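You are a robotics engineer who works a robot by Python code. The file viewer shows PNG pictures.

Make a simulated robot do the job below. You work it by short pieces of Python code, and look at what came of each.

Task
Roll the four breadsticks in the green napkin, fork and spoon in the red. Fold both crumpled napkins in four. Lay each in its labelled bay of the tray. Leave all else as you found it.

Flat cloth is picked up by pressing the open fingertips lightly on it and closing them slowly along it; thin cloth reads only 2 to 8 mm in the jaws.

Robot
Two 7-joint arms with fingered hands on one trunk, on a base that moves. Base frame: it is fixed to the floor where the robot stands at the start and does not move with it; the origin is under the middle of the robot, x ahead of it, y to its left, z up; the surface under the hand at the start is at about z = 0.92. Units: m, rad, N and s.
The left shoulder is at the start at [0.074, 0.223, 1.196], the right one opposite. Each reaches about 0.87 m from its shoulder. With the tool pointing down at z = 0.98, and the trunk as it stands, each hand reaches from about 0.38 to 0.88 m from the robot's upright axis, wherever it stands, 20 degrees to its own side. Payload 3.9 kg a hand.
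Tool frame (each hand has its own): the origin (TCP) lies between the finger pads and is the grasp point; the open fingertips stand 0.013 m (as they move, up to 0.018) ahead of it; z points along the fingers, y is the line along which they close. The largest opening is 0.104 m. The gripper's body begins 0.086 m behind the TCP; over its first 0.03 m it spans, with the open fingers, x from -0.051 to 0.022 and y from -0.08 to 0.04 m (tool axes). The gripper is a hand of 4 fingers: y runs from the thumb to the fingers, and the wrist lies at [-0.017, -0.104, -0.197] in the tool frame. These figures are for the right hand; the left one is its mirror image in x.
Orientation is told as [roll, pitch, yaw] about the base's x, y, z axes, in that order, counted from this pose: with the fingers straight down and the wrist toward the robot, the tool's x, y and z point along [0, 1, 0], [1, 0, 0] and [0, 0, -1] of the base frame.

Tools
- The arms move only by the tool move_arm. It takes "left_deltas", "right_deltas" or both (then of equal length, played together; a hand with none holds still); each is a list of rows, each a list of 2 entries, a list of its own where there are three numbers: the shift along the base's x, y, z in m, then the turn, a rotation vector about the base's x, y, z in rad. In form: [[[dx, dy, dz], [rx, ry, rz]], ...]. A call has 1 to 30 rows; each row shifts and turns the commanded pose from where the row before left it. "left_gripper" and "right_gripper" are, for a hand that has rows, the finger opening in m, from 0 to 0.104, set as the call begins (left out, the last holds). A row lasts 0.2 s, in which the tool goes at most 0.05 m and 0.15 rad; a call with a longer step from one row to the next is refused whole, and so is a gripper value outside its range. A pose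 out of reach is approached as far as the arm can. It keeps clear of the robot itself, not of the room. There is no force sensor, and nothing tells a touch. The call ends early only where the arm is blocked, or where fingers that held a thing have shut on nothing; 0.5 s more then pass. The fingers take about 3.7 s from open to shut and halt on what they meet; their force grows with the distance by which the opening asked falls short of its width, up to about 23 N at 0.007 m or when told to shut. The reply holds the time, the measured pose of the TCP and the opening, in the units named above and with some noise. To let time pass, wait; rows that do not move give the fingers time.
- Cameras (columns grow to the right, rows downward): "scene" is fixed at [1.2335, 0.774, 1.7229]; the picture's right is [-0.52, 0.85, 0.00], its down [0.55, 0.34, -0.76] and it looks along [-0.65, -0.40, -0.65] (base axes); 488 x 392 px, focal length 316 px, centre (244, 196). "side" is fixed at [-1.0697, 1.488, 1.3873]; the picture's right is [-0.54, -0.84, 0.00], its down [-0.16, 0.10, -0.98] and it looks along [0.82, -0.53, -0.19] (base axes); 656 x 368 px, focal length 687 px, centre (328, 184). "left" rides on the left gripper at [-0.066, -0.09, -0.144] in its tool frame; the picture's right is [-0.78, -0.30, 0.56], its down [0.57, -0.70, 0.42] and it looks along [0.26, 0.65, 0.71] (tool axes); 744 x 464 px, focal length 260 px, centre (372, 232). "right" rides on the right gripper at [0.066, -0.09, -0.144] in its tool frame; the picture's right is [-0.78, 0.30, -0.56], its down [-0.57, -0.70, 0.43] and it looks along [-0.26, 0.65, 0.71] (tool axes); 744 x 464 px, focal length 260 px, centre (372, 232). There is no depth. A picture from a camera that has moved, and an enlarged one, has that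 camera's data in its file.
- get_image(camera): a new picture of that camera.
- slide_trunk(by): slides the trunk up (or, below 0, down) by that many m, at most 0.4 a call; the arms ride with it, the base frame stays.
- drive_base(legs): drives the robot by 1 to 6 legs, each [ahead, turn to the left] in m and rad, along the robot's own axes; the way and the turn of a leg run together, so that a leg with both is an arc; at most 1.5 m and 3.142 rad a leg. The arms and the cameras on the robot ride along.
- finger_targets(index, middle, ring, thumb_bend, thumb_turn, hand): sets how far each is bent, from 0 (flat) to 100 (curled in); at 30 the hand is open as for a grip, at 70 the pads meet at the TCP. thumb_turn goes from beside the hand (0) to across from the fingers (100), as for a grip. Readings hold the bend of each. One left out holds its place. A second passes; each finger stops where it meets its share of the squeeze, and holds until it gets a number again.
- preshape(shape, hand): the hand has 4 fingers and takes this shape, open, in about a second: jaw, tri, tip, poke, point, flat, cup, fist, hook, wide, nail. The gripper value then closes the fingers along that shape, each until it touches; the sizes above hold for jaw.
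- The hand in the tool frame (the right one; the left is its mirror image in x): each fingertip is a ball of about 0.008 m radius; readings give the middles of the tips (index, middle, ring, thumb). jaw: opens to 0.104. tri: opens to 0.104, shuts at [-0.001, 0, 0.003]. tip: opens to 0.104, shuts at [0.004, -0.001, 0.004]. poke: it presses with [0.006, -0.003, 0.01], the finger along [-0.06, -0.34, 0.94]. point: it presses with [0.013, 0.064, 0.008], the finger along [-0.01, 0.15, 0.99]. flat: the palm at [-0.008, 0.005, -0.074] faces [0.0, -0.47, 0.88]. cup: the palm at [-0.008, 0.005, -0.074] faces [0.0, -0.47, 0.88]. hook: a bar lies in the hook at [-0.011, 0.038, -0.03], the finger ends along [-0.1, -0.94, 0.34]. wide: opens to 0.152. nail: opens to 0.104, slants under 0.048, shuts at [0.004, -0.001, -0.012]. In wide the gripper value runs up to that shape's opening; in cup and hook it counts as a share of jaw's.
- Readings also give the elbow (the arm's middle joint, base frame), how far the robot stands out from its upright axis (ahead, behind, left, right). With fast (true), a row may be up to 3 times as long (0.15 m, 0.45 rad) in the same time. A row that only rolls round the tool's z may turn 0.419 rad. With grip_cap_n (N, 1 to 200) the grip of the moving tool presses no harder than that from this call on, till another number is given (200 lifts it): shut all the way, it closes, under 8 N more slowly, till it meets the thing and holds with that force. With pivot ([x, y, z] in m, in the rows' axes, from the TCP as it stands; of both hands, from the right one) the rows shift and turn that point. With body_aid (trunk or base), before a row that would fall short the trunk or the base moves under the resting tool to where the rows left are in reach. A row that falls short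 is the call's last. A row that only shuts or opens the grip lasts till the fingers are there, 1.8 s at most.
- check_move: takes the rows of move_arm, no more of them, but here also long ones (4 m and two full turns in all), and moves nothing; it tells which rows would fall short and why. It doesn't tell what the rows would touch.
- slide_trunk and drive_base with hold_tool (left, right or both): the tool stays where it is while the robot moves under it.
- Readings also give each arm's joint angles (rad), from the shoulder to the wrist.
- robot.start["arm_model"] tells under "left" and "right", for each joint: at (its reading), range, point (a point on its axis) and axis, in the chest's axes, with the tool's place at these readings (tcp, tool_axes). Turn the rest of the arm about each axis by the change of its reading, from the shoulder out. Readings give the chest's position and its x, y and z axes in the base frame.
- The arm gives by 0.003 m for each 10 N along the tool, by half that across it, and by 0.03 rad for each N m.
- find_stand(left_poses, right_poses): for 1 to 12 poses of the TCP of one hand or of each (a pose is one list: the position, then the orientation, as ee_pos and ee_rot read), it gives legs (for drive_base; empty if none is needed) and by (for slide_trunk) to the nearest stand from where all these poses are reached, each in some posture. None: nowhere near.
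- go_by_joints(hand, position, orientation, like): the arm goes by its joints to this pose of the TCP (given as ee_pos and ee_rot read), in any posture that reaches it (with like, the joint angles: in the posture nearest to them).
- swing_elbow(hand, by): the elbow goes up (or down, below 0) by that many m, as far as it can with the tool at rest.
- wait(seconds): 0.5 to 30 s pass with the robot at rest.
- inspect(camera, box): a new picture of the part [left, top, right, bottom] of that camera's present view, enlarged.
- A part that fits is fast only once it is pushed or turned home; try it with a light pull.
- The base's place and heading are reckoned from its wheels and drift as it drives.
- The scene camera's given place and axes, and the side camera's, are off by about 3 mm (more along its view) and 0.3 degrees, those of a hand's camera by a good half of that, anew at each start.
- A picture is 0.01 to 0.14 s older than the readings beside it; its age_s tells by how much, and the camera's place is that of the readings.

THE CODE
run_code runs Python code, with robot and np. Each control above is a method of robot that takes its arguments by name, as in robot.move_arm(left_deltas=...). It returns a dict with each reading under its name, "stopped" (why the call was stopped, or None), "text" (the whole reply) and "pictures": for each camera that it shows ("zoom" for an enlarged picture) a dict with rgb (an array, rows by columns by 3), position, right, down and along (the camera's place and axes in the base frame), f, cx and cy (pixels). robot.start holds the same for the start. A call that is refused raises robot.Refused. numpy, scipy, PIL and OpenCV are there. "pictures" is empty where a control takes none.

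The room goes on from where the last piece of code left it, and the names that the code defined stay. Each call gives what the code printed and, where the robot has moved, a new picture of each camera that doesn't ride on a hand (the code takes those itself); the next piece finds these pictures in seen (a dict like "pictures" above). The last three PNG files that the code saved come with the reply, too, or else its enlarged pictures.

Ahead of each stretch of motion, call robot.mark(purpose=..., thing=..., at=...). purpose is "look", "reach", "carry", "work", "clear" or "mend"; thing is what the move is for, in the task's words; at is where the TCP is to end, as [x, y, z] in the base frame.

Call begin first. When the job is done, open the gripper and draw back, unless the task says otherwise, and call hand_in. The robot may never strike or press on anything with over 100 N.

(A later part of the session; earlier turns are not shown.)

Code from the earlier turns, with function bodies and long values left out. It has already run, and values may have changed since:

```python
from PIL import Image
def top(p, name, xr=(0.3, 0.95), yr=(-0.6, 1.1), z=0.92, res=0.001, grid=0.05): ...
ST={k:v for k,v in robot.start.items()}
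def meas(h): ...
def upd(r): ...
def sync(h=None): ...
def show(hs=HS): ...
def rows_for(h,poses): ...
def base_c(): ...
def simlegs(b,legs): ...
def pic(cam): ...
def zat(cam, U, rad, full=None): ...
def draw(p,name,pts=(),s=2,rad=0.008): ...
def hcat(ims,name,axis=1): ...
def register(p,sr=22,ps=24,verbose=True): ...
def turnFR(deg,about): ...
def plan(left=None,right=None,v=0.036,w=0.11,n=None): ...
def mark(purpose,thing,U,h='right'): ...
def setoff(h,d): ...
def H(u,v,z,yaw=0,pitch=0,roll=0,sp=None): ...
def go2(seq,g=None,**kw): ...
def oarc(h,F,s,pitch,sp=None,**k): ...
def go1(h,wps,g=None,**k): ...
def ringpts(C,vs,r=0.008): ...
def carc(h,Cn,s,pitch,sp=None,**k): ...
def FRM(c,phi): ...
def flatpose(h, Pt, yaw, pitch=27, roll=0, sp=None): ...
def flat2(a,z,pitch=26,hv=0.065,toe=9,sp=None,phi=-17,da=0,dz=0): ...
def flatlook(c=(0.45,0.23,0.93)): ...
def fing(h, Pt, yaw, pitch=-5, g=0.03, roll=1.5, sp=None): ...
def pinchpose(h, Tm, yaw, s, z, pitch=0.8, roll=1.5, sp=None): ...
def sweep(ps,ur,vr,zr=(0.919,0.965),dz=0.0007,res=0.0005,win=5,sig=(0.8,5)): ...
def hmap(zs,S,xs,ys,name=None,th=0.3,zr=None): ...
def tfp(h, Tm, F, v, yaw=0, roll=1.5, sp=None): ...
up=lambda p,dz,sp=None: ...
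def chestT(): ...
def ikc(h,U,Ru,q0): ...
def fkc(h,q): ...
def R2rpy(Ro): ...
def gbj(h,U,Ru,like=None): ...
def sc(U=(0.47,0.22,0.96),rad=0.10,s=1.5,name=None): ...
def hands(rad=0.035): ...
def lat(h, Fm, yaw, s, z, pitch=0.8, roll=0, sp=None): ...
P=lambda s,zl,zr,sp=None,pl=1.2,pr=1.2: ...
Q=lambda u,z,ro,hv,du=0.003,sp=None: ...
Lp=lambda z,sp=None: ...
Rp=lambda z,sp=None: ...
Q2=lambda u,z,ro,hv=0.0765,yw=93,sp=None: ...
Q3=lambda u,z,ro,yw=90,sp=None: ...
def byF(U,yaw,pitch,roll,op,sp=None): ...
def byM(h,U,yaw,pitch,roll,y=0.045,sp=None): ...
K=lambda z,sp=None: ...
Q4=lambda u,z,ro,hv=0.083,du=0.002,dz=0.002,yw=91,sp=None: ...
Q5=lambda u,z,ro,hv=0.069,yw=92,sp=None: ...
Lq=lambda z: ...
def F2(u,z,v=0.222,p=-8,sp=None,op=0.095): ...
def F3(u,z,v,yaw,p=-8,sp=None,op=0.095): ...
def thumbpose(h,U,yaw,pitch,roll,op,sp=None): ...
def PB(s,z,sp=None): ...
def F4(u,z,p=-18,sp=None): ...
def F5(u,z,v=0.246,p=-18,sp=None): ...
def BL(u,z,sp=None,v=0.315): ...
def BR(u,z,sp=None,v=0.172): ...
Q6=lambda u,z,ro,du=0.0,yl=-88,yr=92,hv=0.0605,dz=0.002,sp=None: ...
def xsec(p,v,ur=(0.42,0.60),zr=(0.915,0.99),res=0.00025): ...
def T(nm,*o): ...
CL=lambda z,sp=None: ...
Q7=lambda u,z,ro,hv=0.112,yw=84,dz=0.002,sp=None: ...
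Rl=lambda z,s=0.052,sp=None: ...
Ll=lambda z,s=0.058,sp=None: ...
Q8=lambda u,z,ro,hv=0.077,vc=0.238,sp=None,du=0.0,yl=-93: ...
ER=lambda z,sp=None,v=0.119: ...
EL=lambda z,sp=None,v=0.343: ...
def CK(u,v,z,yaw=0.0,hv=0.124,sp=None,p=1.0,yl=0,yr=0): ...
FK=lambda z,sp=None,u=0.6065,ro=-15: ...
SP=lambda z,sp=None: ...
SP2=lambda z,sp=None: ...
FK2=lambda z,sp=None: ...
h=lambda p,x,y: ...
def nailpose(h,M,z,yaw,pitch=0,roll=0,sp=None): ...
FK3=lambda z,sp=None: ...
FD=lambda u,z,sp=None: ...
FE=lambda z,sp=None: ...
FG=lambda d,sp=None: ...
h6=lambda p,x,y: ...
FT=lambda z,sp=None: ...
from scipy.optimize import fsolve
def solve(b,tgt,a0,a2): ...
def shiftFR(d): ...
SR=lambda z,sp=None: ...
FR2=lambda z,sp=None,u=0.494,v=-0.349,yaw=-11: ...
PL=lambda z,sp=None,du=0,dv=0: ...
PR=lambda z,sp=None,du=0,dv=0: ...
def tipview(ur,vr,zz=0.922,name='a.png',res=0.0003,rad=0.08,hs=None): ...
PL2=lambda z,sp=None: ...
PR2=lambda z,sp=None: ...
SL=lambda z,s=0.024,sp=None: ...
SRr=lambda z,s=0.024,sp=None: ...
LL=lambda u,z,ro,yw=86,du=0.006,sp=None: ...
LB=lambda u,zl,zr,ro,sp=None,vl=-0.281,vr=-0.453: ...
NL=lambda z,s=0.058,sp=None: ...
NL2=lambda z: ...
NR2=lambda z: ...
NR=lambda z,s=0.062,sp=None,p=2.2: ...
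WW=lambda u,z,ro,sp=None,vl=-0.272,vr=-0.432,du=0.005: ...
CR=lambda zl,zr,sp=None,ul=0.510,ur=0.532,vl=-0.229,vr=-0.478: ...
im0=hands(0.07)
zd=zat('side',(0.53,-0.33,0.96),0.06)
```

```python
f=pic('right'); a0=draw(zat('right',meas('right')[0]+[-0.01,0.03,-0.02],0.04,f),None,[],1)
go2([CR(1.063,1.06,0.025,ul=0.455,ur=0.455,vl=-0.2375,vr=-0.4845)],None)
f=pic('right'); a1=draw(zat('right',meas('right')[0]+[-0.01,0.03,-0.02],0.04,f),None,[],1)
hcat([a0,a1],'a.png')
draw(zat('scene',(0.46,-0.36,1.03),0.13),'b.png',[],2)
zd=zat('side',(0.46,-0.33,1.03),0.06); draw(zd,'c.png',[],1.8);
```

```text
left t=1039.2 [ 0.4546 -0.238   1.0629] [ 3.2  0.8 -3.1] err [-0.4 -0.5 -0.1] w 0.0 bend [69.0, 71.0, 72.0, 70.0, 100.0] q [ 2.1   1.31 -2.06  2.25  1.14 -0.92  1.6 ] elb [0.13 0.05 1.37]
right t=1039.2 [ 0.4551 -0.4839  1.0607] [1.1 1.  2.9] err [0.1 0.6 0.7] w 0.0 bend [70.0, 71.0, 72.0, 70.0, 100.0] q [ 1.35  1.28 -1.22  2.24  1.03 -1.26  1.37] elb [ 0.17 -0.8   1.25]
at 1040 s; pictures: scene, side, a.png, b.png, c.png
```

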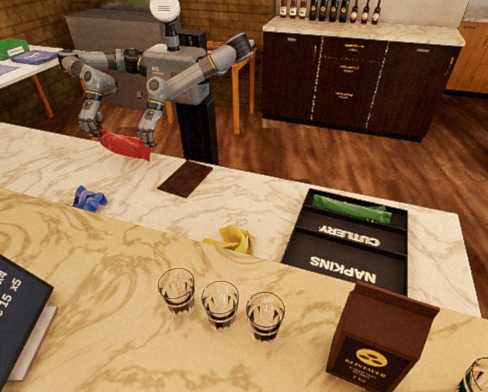

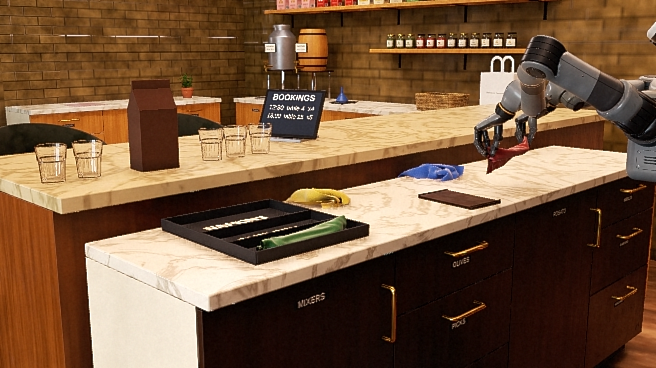

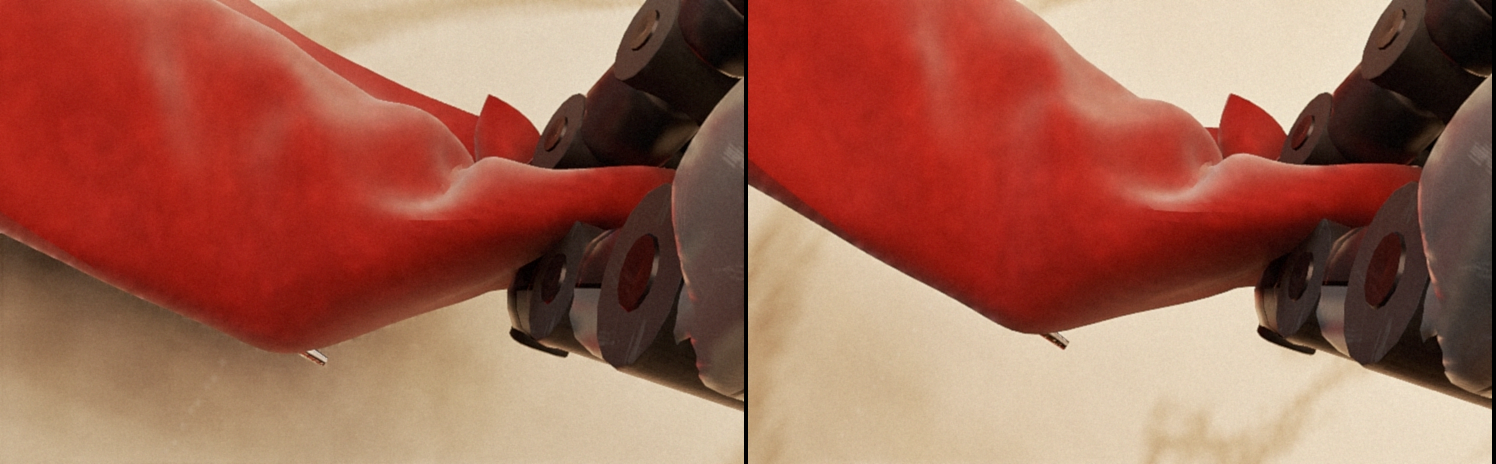

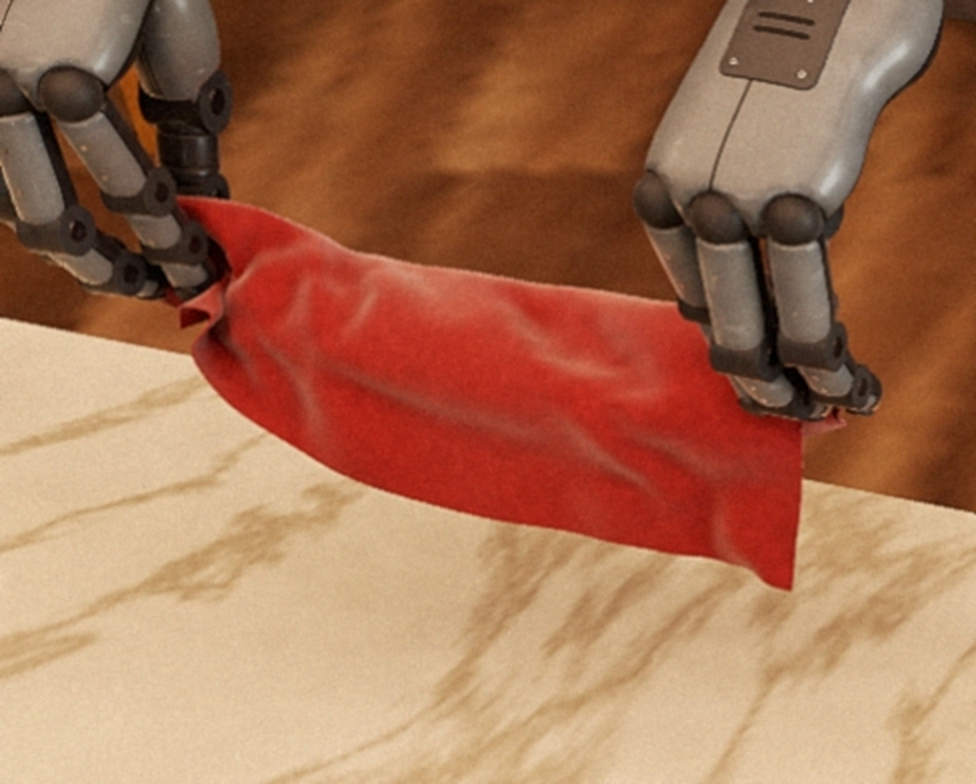

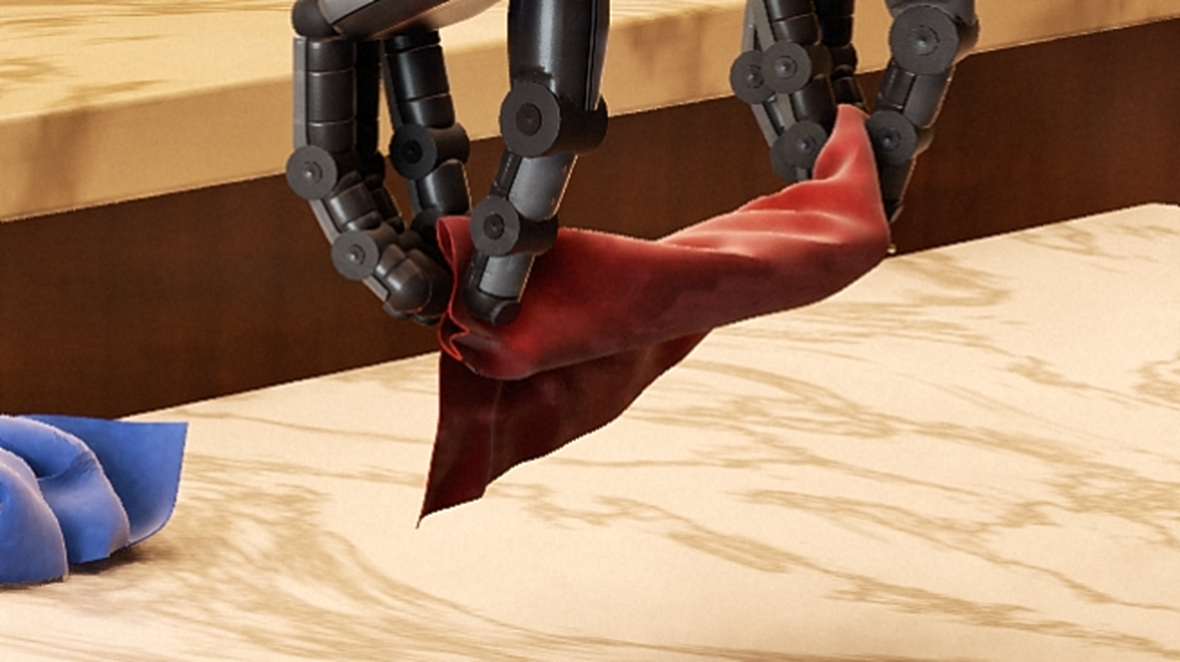

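```python
show(); b=base_c(); print(b)
f=lambda x: simlegs(b,[[0,x[0]],[x[1],0],[0,x[2]]])-np.array([-0.045,0.21,0.0])
x=fsolve(f,[1.45,0.58,-1.45]); legs=[[0.0,float(x[0])],[float(x[1]),0.0],[0.0,float(x[2])]]; print(legs)
mark('carry','red roll',(0.52,0.09,1.06),'right')
r=upd(robot.drive_base(legs=legs)); sync(); show(); print(base_c())
l=pic('left'); r_=pic('right'); hcat([l['rgb'],r_['rgb']],'a.png',0)
cl=register(l); cr=register(r_)
```

```text
left t=1039.2 [ 0.4546 -0.238   1.0629] [ 3.2  0.8 -3.1] err [-0.4 -0.5 -0.1] w 0.0 bend [69.0, 71.0, 72.0, 70.0, 100.0] q [ 2.1   1.31 -2.06  2.25  1.14 -0.92  1.6 ] elb [0.13 0.05 1.37]
right t=1039.2 [ 0.4551 -0.4839  1.0607] [1.1 1.  2.9] err [0.1 0.6 0.7] w 0.0 bend [70.0, 71.0, 72.0, 70.0, 100.0] q [ 1.35  1.28 -1.22  2.24  1.03 -1.26  1.37] elb [ 0.17 -0.8   1.25]
[-0.1126 -0.3641  0.0047]
[[0.0, 1.448970290238171], [0.5780900847778802, 0.0], [0.0, -1.4536393348874108]]
left t=1058.3 [0.4966 0.3605 1.0625] [ 4.9  0.8 -2.9] err [0. 0. 0.] w 0.0 bend [69.0, 71.0, 72.0, 70.0, 100.0] q [ 2.09  1.31 -2.06  2.25  1.14 -0.92  1.6 ] elb [0.17 0.64 1.37]
right t=1058.3 [0.504  0.1148 1.0611] [2.7 1.  2.9] err [0. 0. 0.] w 0.0 bend [70.0, 71.0, 72.0, 70.0, 100.0] q [ 1.36  1.29 -1.24  2.24  1.04 -1.25  1.38] elb [ 0.22 -0.21  1.25]
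[-0.0619  0.2143  0.0387]
n 58 span [0.65 0.04] [0.73 0.37] median shift mm [-17.8  -1. ] cam mm [-11.7  -5.5  -5.3] rot deg [ 0.32  0.04 -0.17] rms 0.36
n 66 span [ 0.45 -0.16] [0.73 0.37] median shift mm [-1.2  3.3] cam mm [-1.9 -0.2  0.2] rot deg [-0.09  0.08  1.16] rms 0.38
at 1058 s; pictures: scene, side, a.png
```

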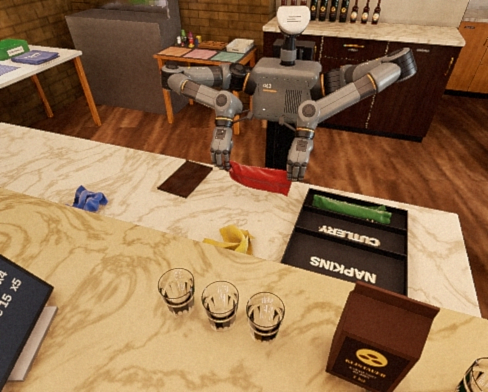

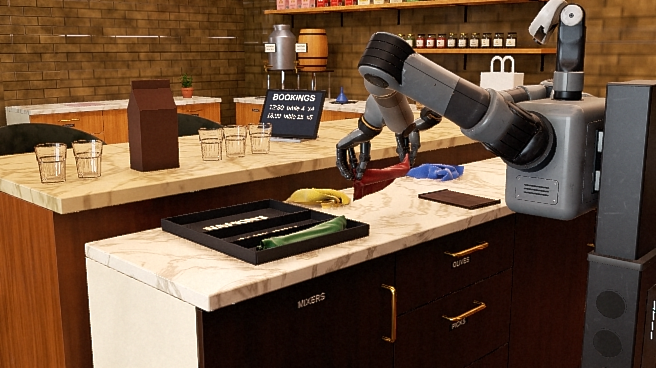

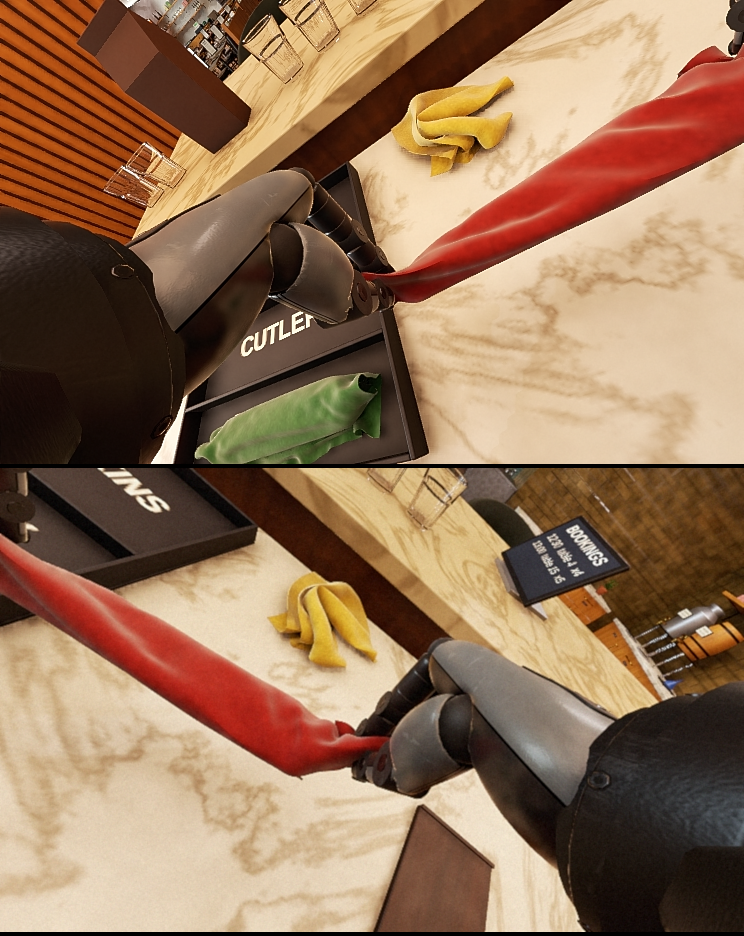

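```python
turnFR(-0.6,(0.42,0.24)); shiftFR((-0.0065,-0.003)); setoff('left',(-0.004,-0.002,-0.003)); setoff('right',(0.004,0.002,0))
l=pic('left'); r_=pic('right'); cl=register(l); cr=register(r_); print(base_c()); show()
zs=zat('scene',(0.56,0.58,0.94),0.2)
top(zs,'a.png',(0.36,0.76),(0.36,0.80),0.9495,0.0005,0.02)
zd=zat('side',(0.5,0.26,1.03),0.06); draw(zd,'b.png',[],1.8)
for p in [CK(0.47,0.585,1.03,-2,0.1235,p=1),CK(0.56,0.585,0.95,-2,0.1235,p=1),CK(0.57,0.585,0.946,-2,0.1235,p=14),CK(0.575,0.575,0.946,-2,0.1235,p=14,yr=10)]:
    ps=plan([up(p[0],0.07),p[0]],[up(p[1],0.07),p[1]])
    c=robot.check_move(left_deltas=rows_for('left',ps['left']),right_deltas=rows_for('right',ps['right'])); print(c['text'][:200])
```

```text
n 79 span [ 0.65 -0.01] [0.73 0.37] median shift mm [-7.1 -0.2] cam mm [-0.2  0.1 -2.2] rot deg [ 0.37  0.14 -0.91] rms 0.37
n 68 span [ 0.45 -0.16] [0.73 0.37] median shift mm [-1.4  2.6] cam mm [ 0.   0.5 -0.1] rot deg [-0.04  0.08  0.57] rms 0.37
[-0.0681  0.2062  0.0491]
left t=1058.3 [0.4848 0.3563 1.0595] [ 5.5  0.8 -2.9] err [0. 0. 0.] w 0.0 bend [69.0, 71.0, 72.0, 70.0, 100.0] q [ 2.09  1.31 -2.06  2.25  1.14 -0.92  1.6 ] elb [0.16 0.63 1.37]
right t=1058.3 [0.5028 0.1147 1.0611] [3.3 1.  2.9] err [0. 0. 0.] w 0.0 bend [70.0, 71.0, 72.0, 70.0, 100.0] q [ 1.36  1.29 -1.24  2.24  1.04 -1.25  1.38] elb [ 0.22 -0.22  1.25]
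every row is in reach
left fingertips at the last pose, as now bent (base frame): [[0.304, 0.79, 1.031], [0.3, 0.808, 1.03], [0.293, 0.825, 1.033], [0.288, 0.795, 1.031]]
right fingertips at the last 
every row is in reach
left fingertips at the last pose, as now bent (base frame): [[0.392, 0.81, 0.951], [0.387, 0.827, 0.95], [0.381, 0.844, 0.953], [0.376, 0.815, 0.951]]
right fingertips at the las
every row is in reach
left fingertips at the last pose, as now bent (base frame): [[0.402, 0.812, 0.948], [0.398, 0.83, 0.947], [0.391, 0.847, 0.949], [0.387, 0.817, 0.944]]
right fingertips at the la
every row is in reach
left fingertips at the last pose, as now bent (base frame): [[0.409, 0.803, 0.948], [0.405, 0.821, 0.947], [0.398, 0.838, 0.949], [0.394, 0.808, 0.944]]
right fingertips at the l
at 1059 s; pictures: scene, side, a.png, b.png
```

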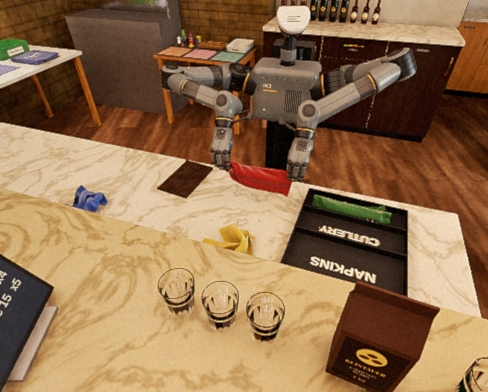

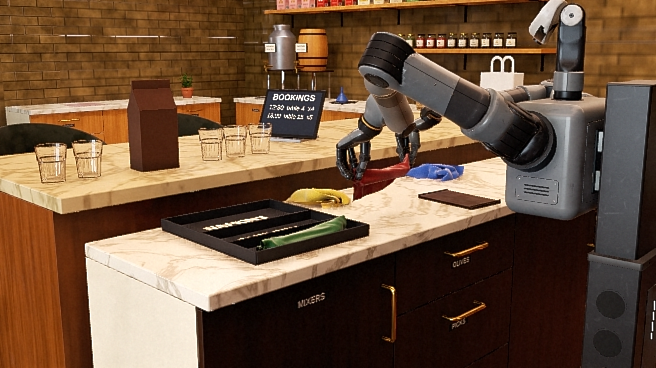

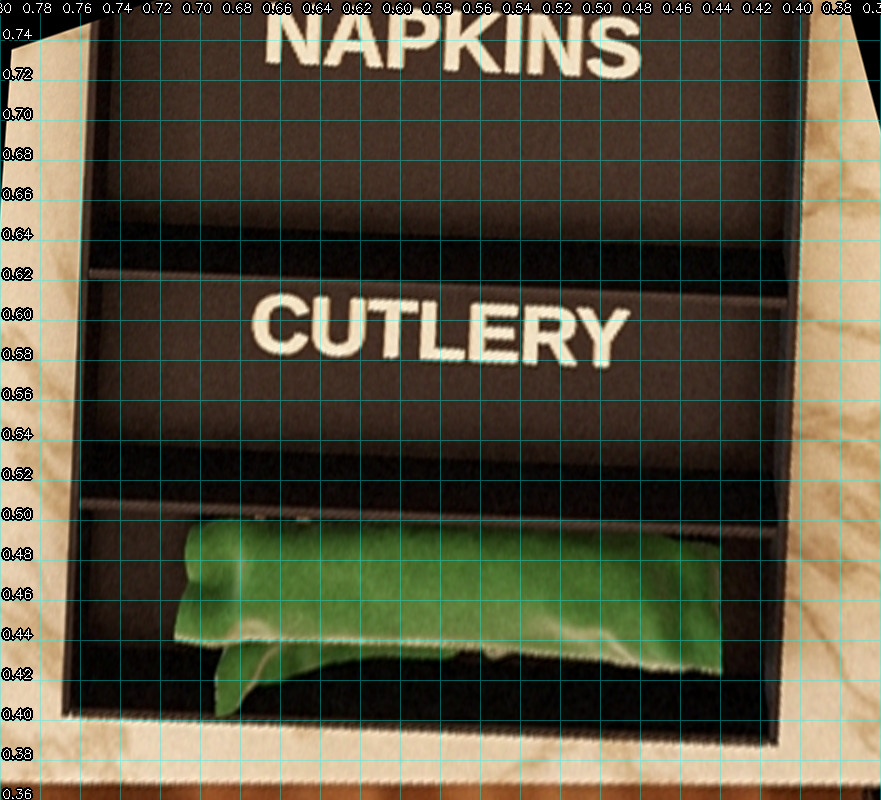

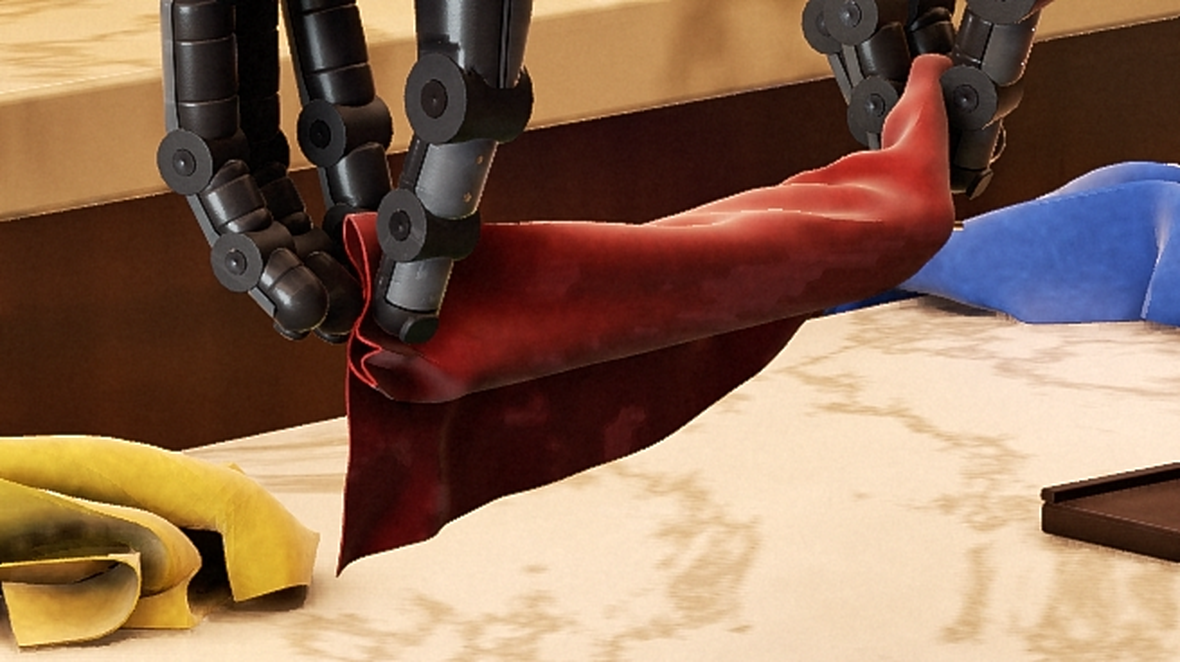

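```python
RK=lambda u,z,p=1,sp=None,v=0.580,yaw=-2.3: CK(u,v,z,yaw,0.1212,sp,p,1,1)
mark('carry','red roll',RK(0.54,0.98)[1][0],'right')
go2([RK(0.475,1.055,v=0.44,yaw=1),RK(0.465,1.03,v=0.565),RK(0.485,1.003,sp=0.02),RK(0.535,0.982,2,sp=0.015)],None,v=0.035)
draw(zat('scene',(0.54,0.58,0.96),0.13),'b.png',[],2)
zd=zat('side',(0.53,0.6,0.96),0.08); draw(zd,'c.png',[],1.8)
l=pic('left'); r_=pic('right'); hcat([l['rgb'],r_['rgb']],'a.png',0);
```

```text
left t=1063.4 [0.5402 0.7007 0.9822] [-1.1  1.8 -2.8] err [ 0.3 -0.4  0.2] w 0.0 bend [69.0, 71.0, 72.0, 70.0, 100.0] q [ 1.76  1.57 -2.1   1.59  1.87 -0.48  0.17] elb [0.11 0.69 1.3 ]
right t=1063.4 [0.5305 0.4583 0.9824] [-1.3  1.7  3.1] err [ 0.4 -0.6 -0.6] w 0.0 bend [70.0, 71.0, 72.0, 70.0, 100.0] q [ 1.63  0.06 -1.47  1.17  0.94 -1.31  1.66] elb [0.3  0.11 1.21]
at 1063 s; pictures: scene, side, b.png, c.png, a.png
```

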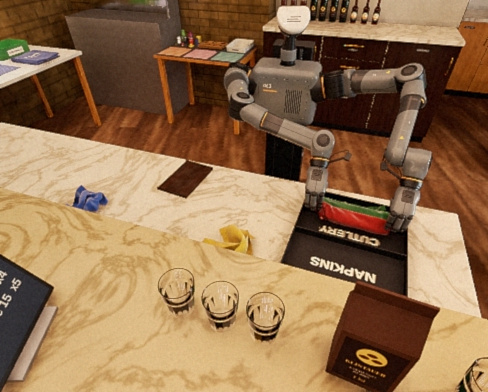

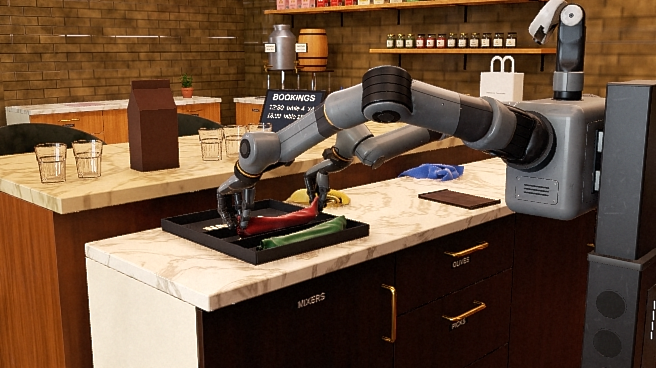

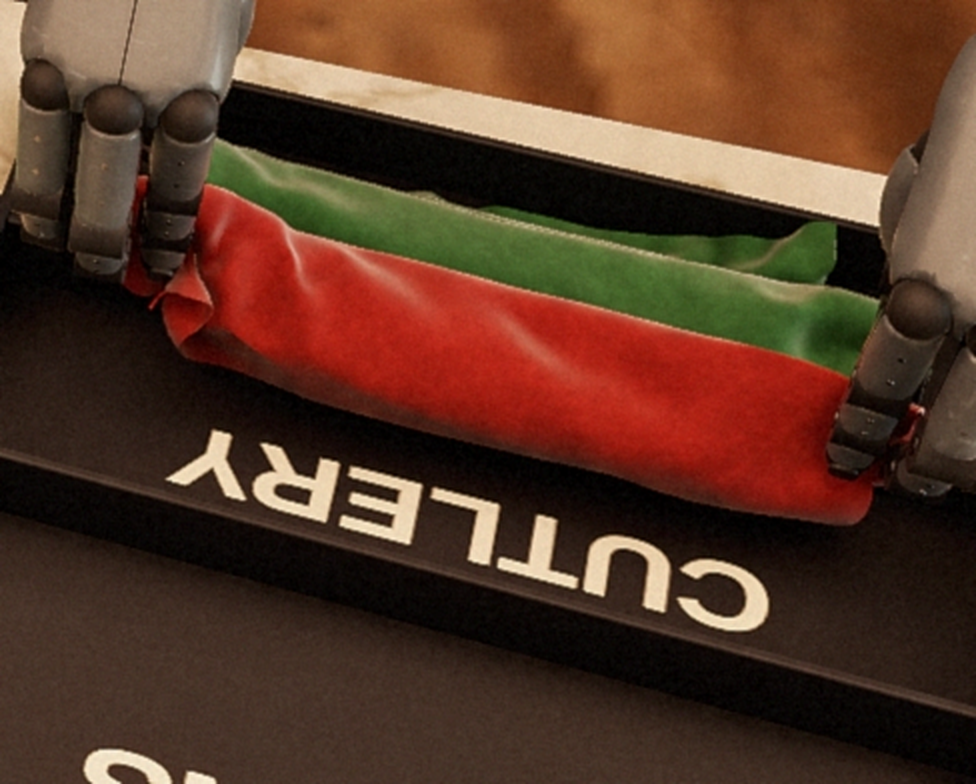

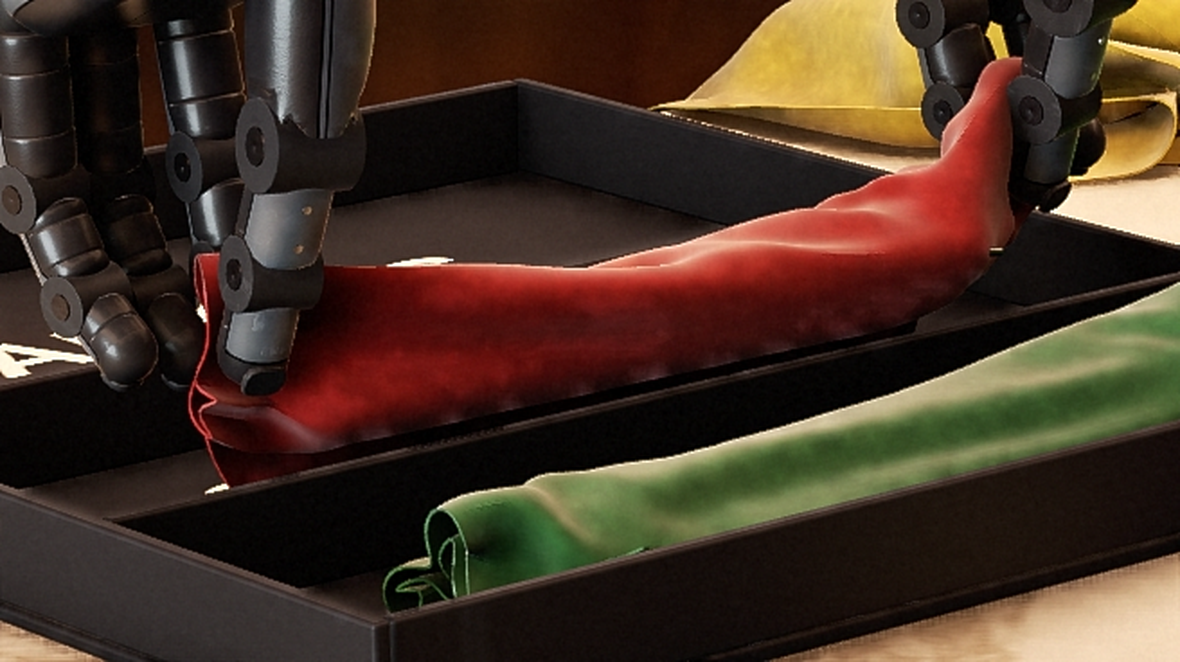

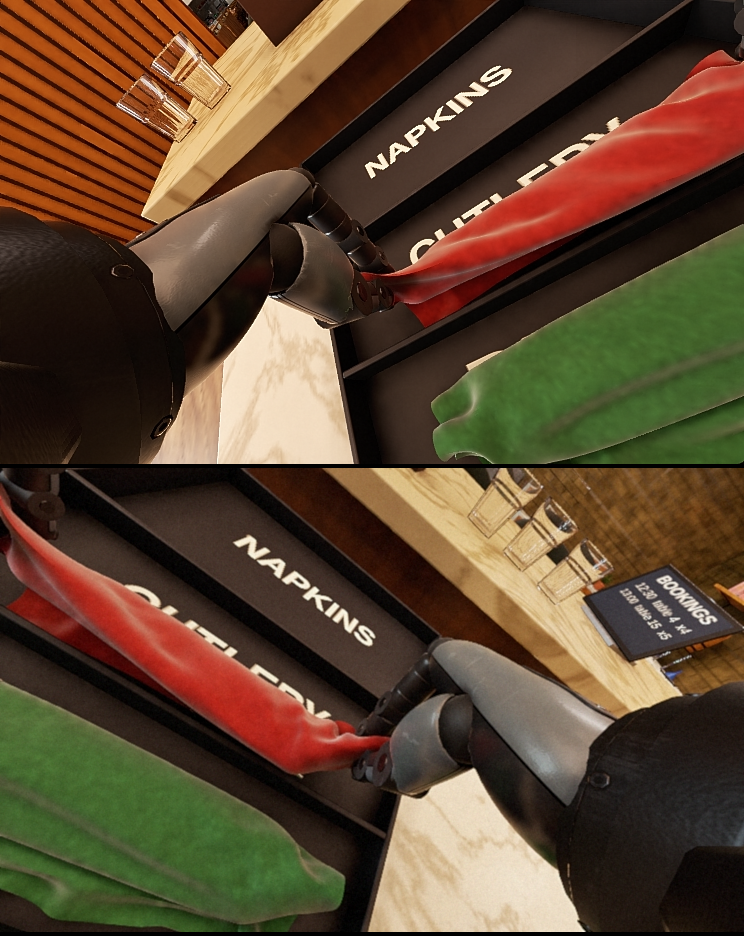

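```python
mark('carry','red roll',RK(0.563,0.948)[1][0],'right')
go2([RK(0.554,0.963,2,sp=0.01),RK(0.563,0.948,2,sp=0.008)],None)
draw(zat('scene',(0.56,0.58,0.95),0.13),'b.png',[],2)
zd=zat('side',(0.55,0.6,0.95),0.08); draw(zd,'c.png',[],1.8)
l=pic('left'); r_=pic('right'); hcat([l['rgb'],r_['rgb']],'a.png',0);
```

```text
left t=1064.9 [0.568  0.7005 0.9484] [-1.1  1.9 -2.7] err [ 0.2 -0.6  0.4] w 0.0 bend [69.0, 71.0, 72.0, 70.0, 100.0] q [ 1.64  1.44 -2.04  1.44  1.96 -0.43  0.11] elb [0.15 0.68 1.29]
right t=1064.9 [0.5585 0.458  0.9491] [-1.1  1.7  3.1] err [ 0.4 -0.9  0.1] w 0.0 bend [70.0, 71.0, 72.0, 70.0, 100.0] q [ 1.58 -0.02 -1.51  0.98  0.93 -1.21  1.59] elb [0.29 0.13 1.18]
at 1066 s; pictures: scene, side, b.png, c.png, a.png
```

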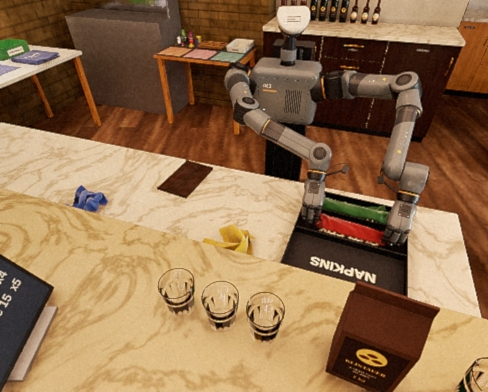

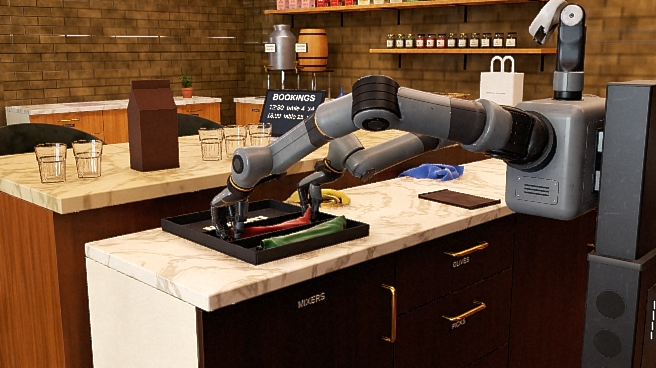

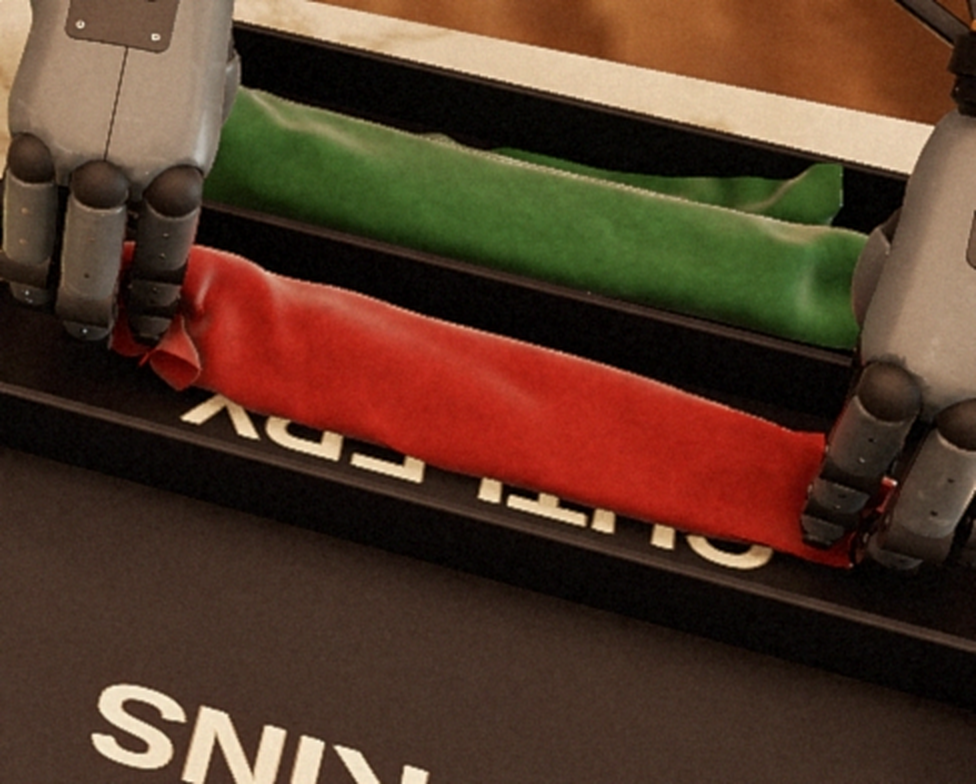

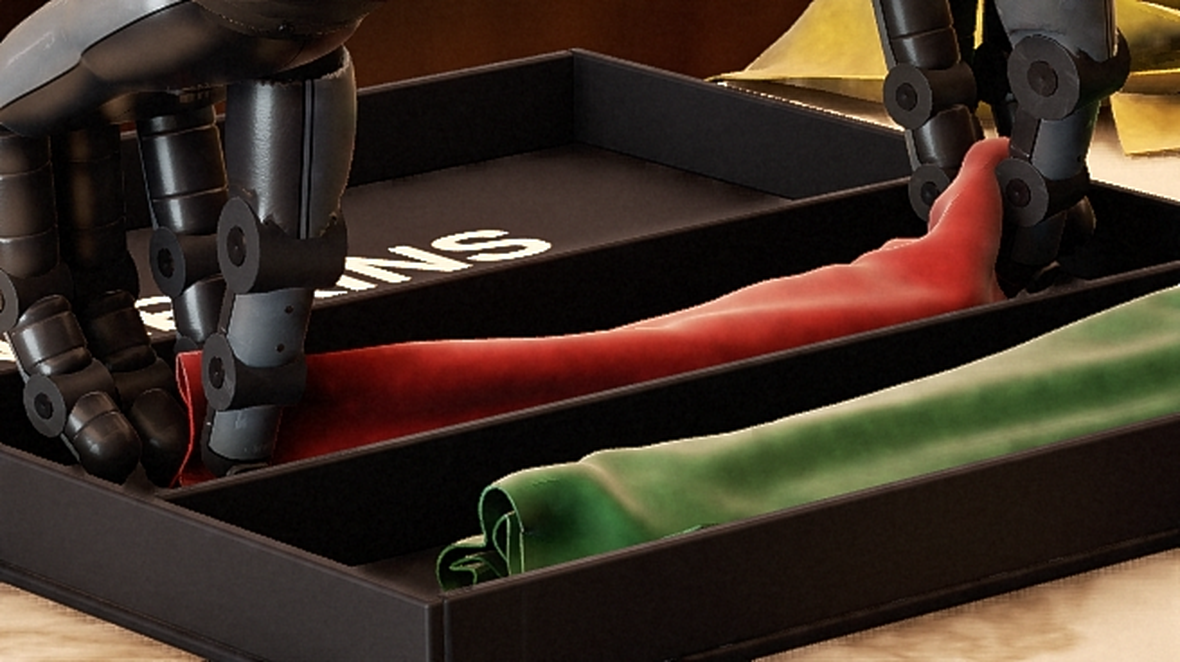

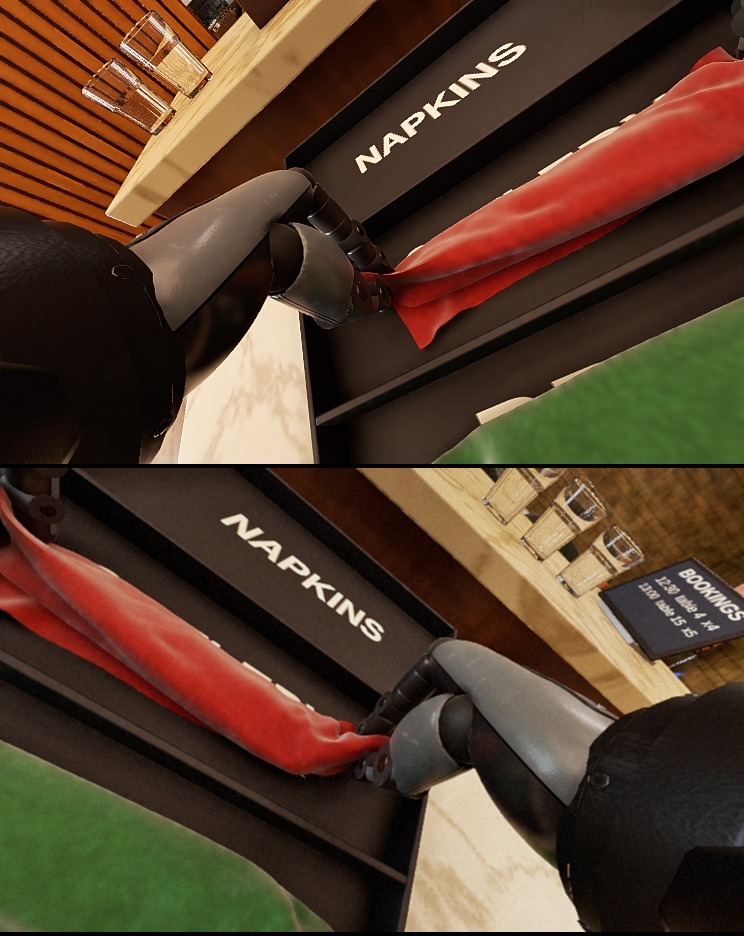

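```python
mark('clear','red roll',RK(0.563,1.02)[1][0],'right')
go2([RK(0.562,0.9455,4)],0.026,n=5)
go2([RK(0.562,0.985,4,sp=0.015),(H(0.55,0.66,1.04,-5,6,0),H(0.55,0.40,1.04,0,6,0))],None)
draw(zat('scene',(0.54,0.58,0.95),0.13),'b.png',[],2)
zd=zat('side',(0.55,0.6,0.95),0.08); draw(zd,'c.png',[],1.8)
l=pic('left'); r_=pic('right'); hcat([l['rgb'],r_['rgb']],'a.png',0);
```

```text
left t=1067.6 [0.5675 0.7012 0.9453] [-1.1  4.1 -2.9] err [ 0.7  0.1 -0.2] w 0.0251 bend [60.0, 60.0, 61.0, 60.0, 100.0] q [ 1.63  1.46 -2.05  1.47  1.93 -0.36  0.13] elb [0.14 0.68 1.29]
right t=1067.6 [0.5575 0.4576 0.9464] [-1.1  4.   3.1] err [ 0.3 -1.3 -0.1] w 0.0274 bend [60.0, 60.0, 62.0, 60.0, 100.0] q [ 1.57 -0.01 -1.53  1.02  0.88 -1.21  1.64] elb [0.29 0.12 1.18]
left t=1069.9 [0.5509 0.6595 1.0395] [-4.7  6.1 -0.1] err [ 0.9 -0.5 -0.5] w 0.0251 bend [60.0, 60.0, 61.0, 60.0, 100.0] q [ 1.89  1.63 -2.1   1.74  1.67 -0.51  0.33] elb [0.09 0.69 1.32]
right t=1069.9 [0.5503 0.3989 1.0397] [-0.   5.6 -0. ] err [ 0.3 -1.1 -0.3] w 0.0243 bend [60.0, 60.0, 60.0, 61.0, 100.0] q [ 1.68  0.29 -1.45  1.4   0.95 -1.39  1.61] elb [0.32 0.05 1.24]
at 1070 s; pictures: scene, side, b.png, c.png, a.png
```

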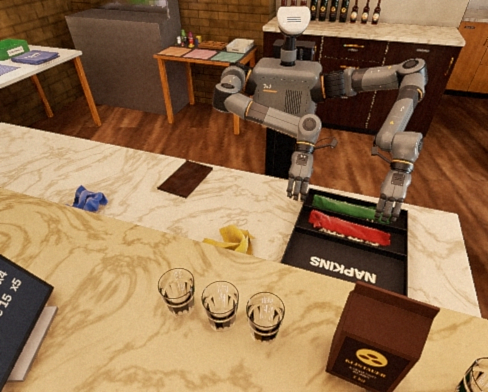

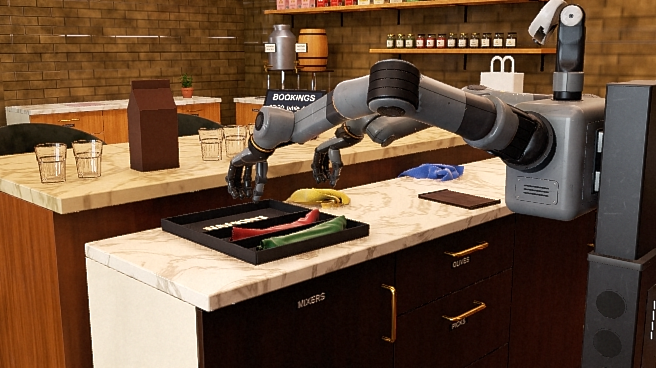

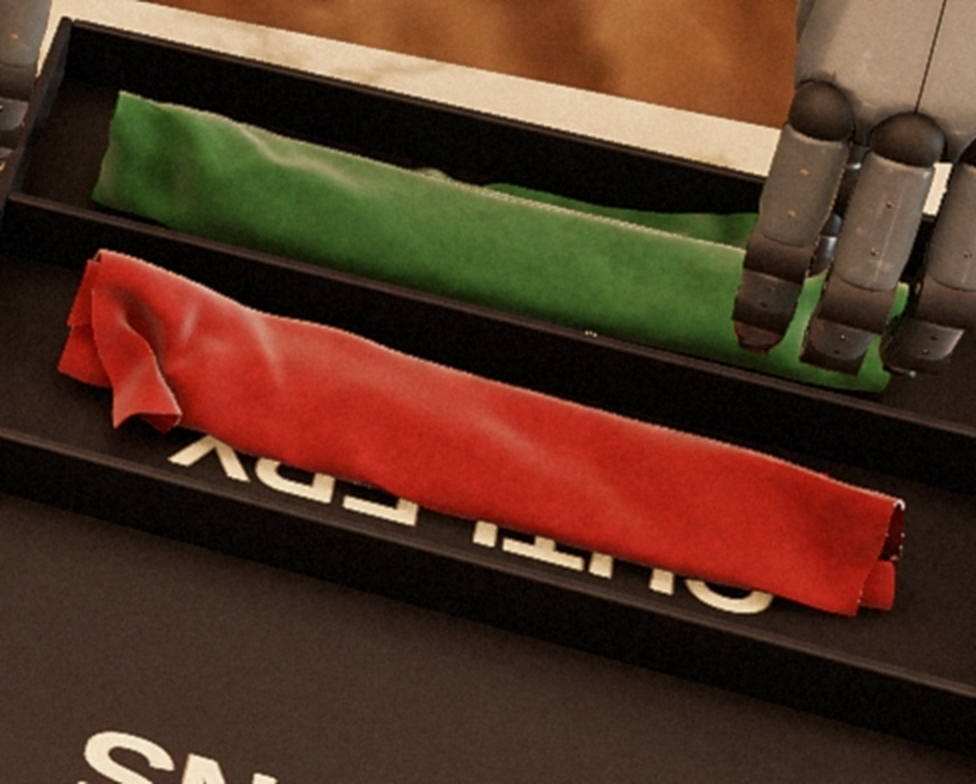

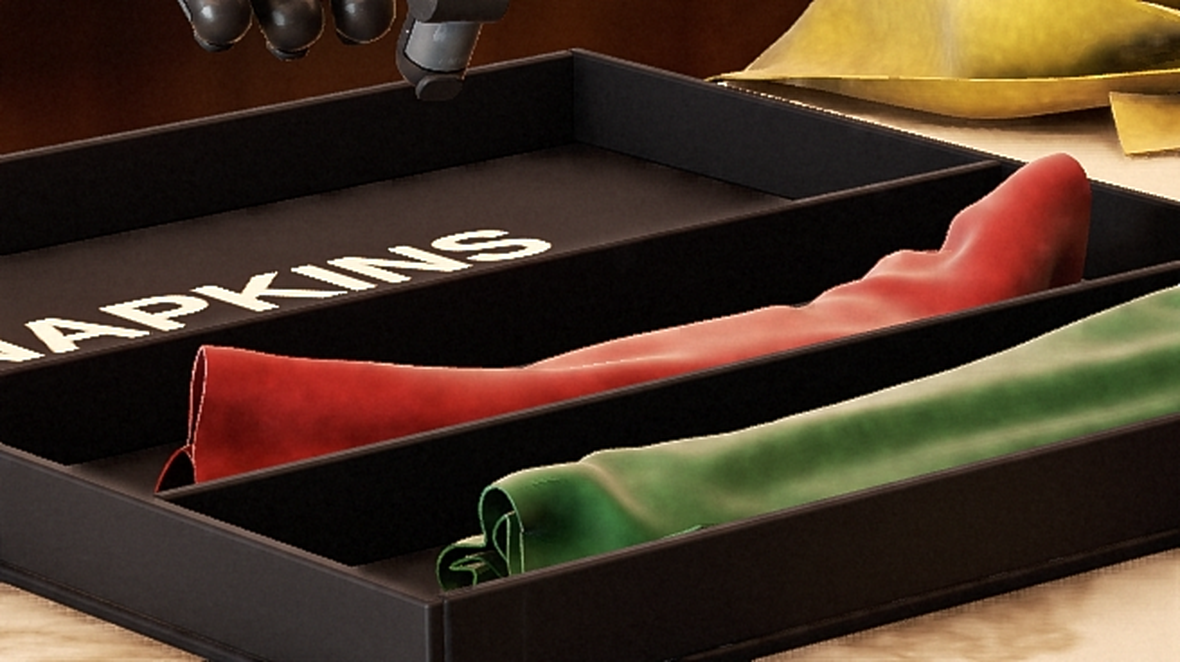

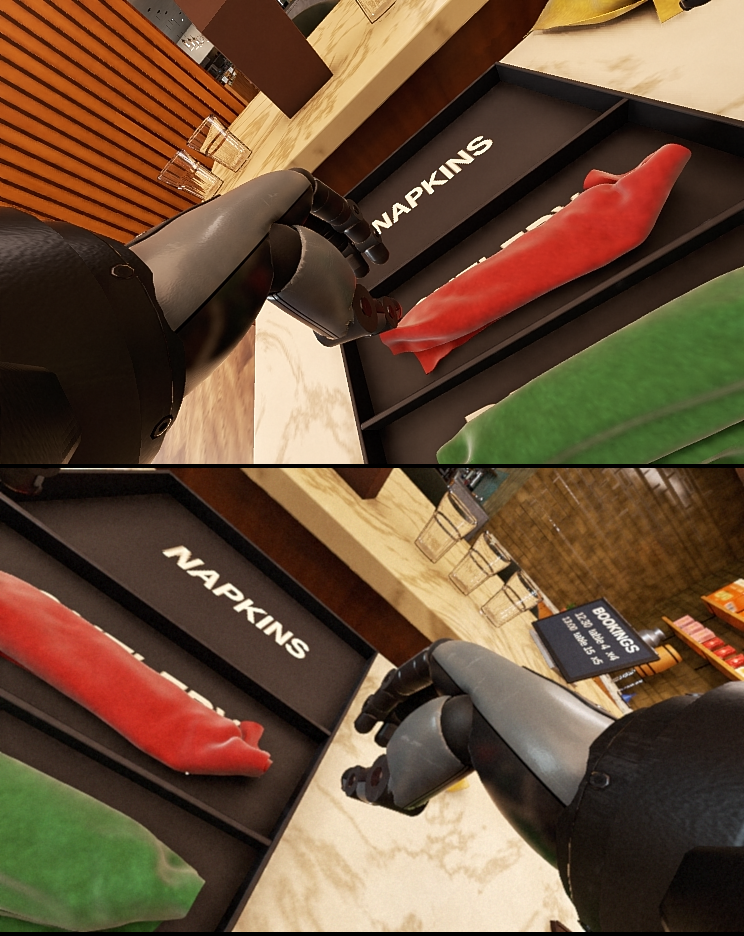

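```python
mark('reach','yellow napkin',(0.62,0.09,1.05),'right')
go2([(H(0.62,0.36,1.05,-8,6,0),H(0.62,0.09,1.05,8,6,0))],0.04)
Y0=(0.73,0.21,0.94)
l=pic('left'); r_=pic('right'); yl=zat('left',Y0,0.10,l); yr=zat('right',Y0,0.10,r_)
draw(yl,'a.png',[],1.8); draw(yr,'b.png',[],1.8)
ys=zat('scene',Y0,0.10); yd=zat('side',Y0,0.08)
hcat([draw(ys,None,[],2),draw(yd,None,[],1.5)],'c.png',0);
```

```text
left t=1072.2 [0.6209 0.357  1.0512] [-7.8  5.8  0.2] err [ 0.9 -3.   1.2] w 0.0378 bend [54.0, 54.0, 55.0, 57.0, 100.0] q [ 1.93  1.04 -2.01  1.74  1.23 -0.64  1.19] elb [0.22 0.59 1.34]
right t=1072.2 [0.6204 0.0884 1.0505] [8.1 6.1 0. ] err [ 0.4 -1.6  0.5] w 0.0386 bend [55.0, 55.0, 54.0, 55.0, 100.0] q [ 1.43  1.16 -1.39  1.84  1.   -1.    1.13] elb [ 0.25 -0.19  1.25]
at 1072 s; pictures: scene, side, a.png, b.png, c.png
```

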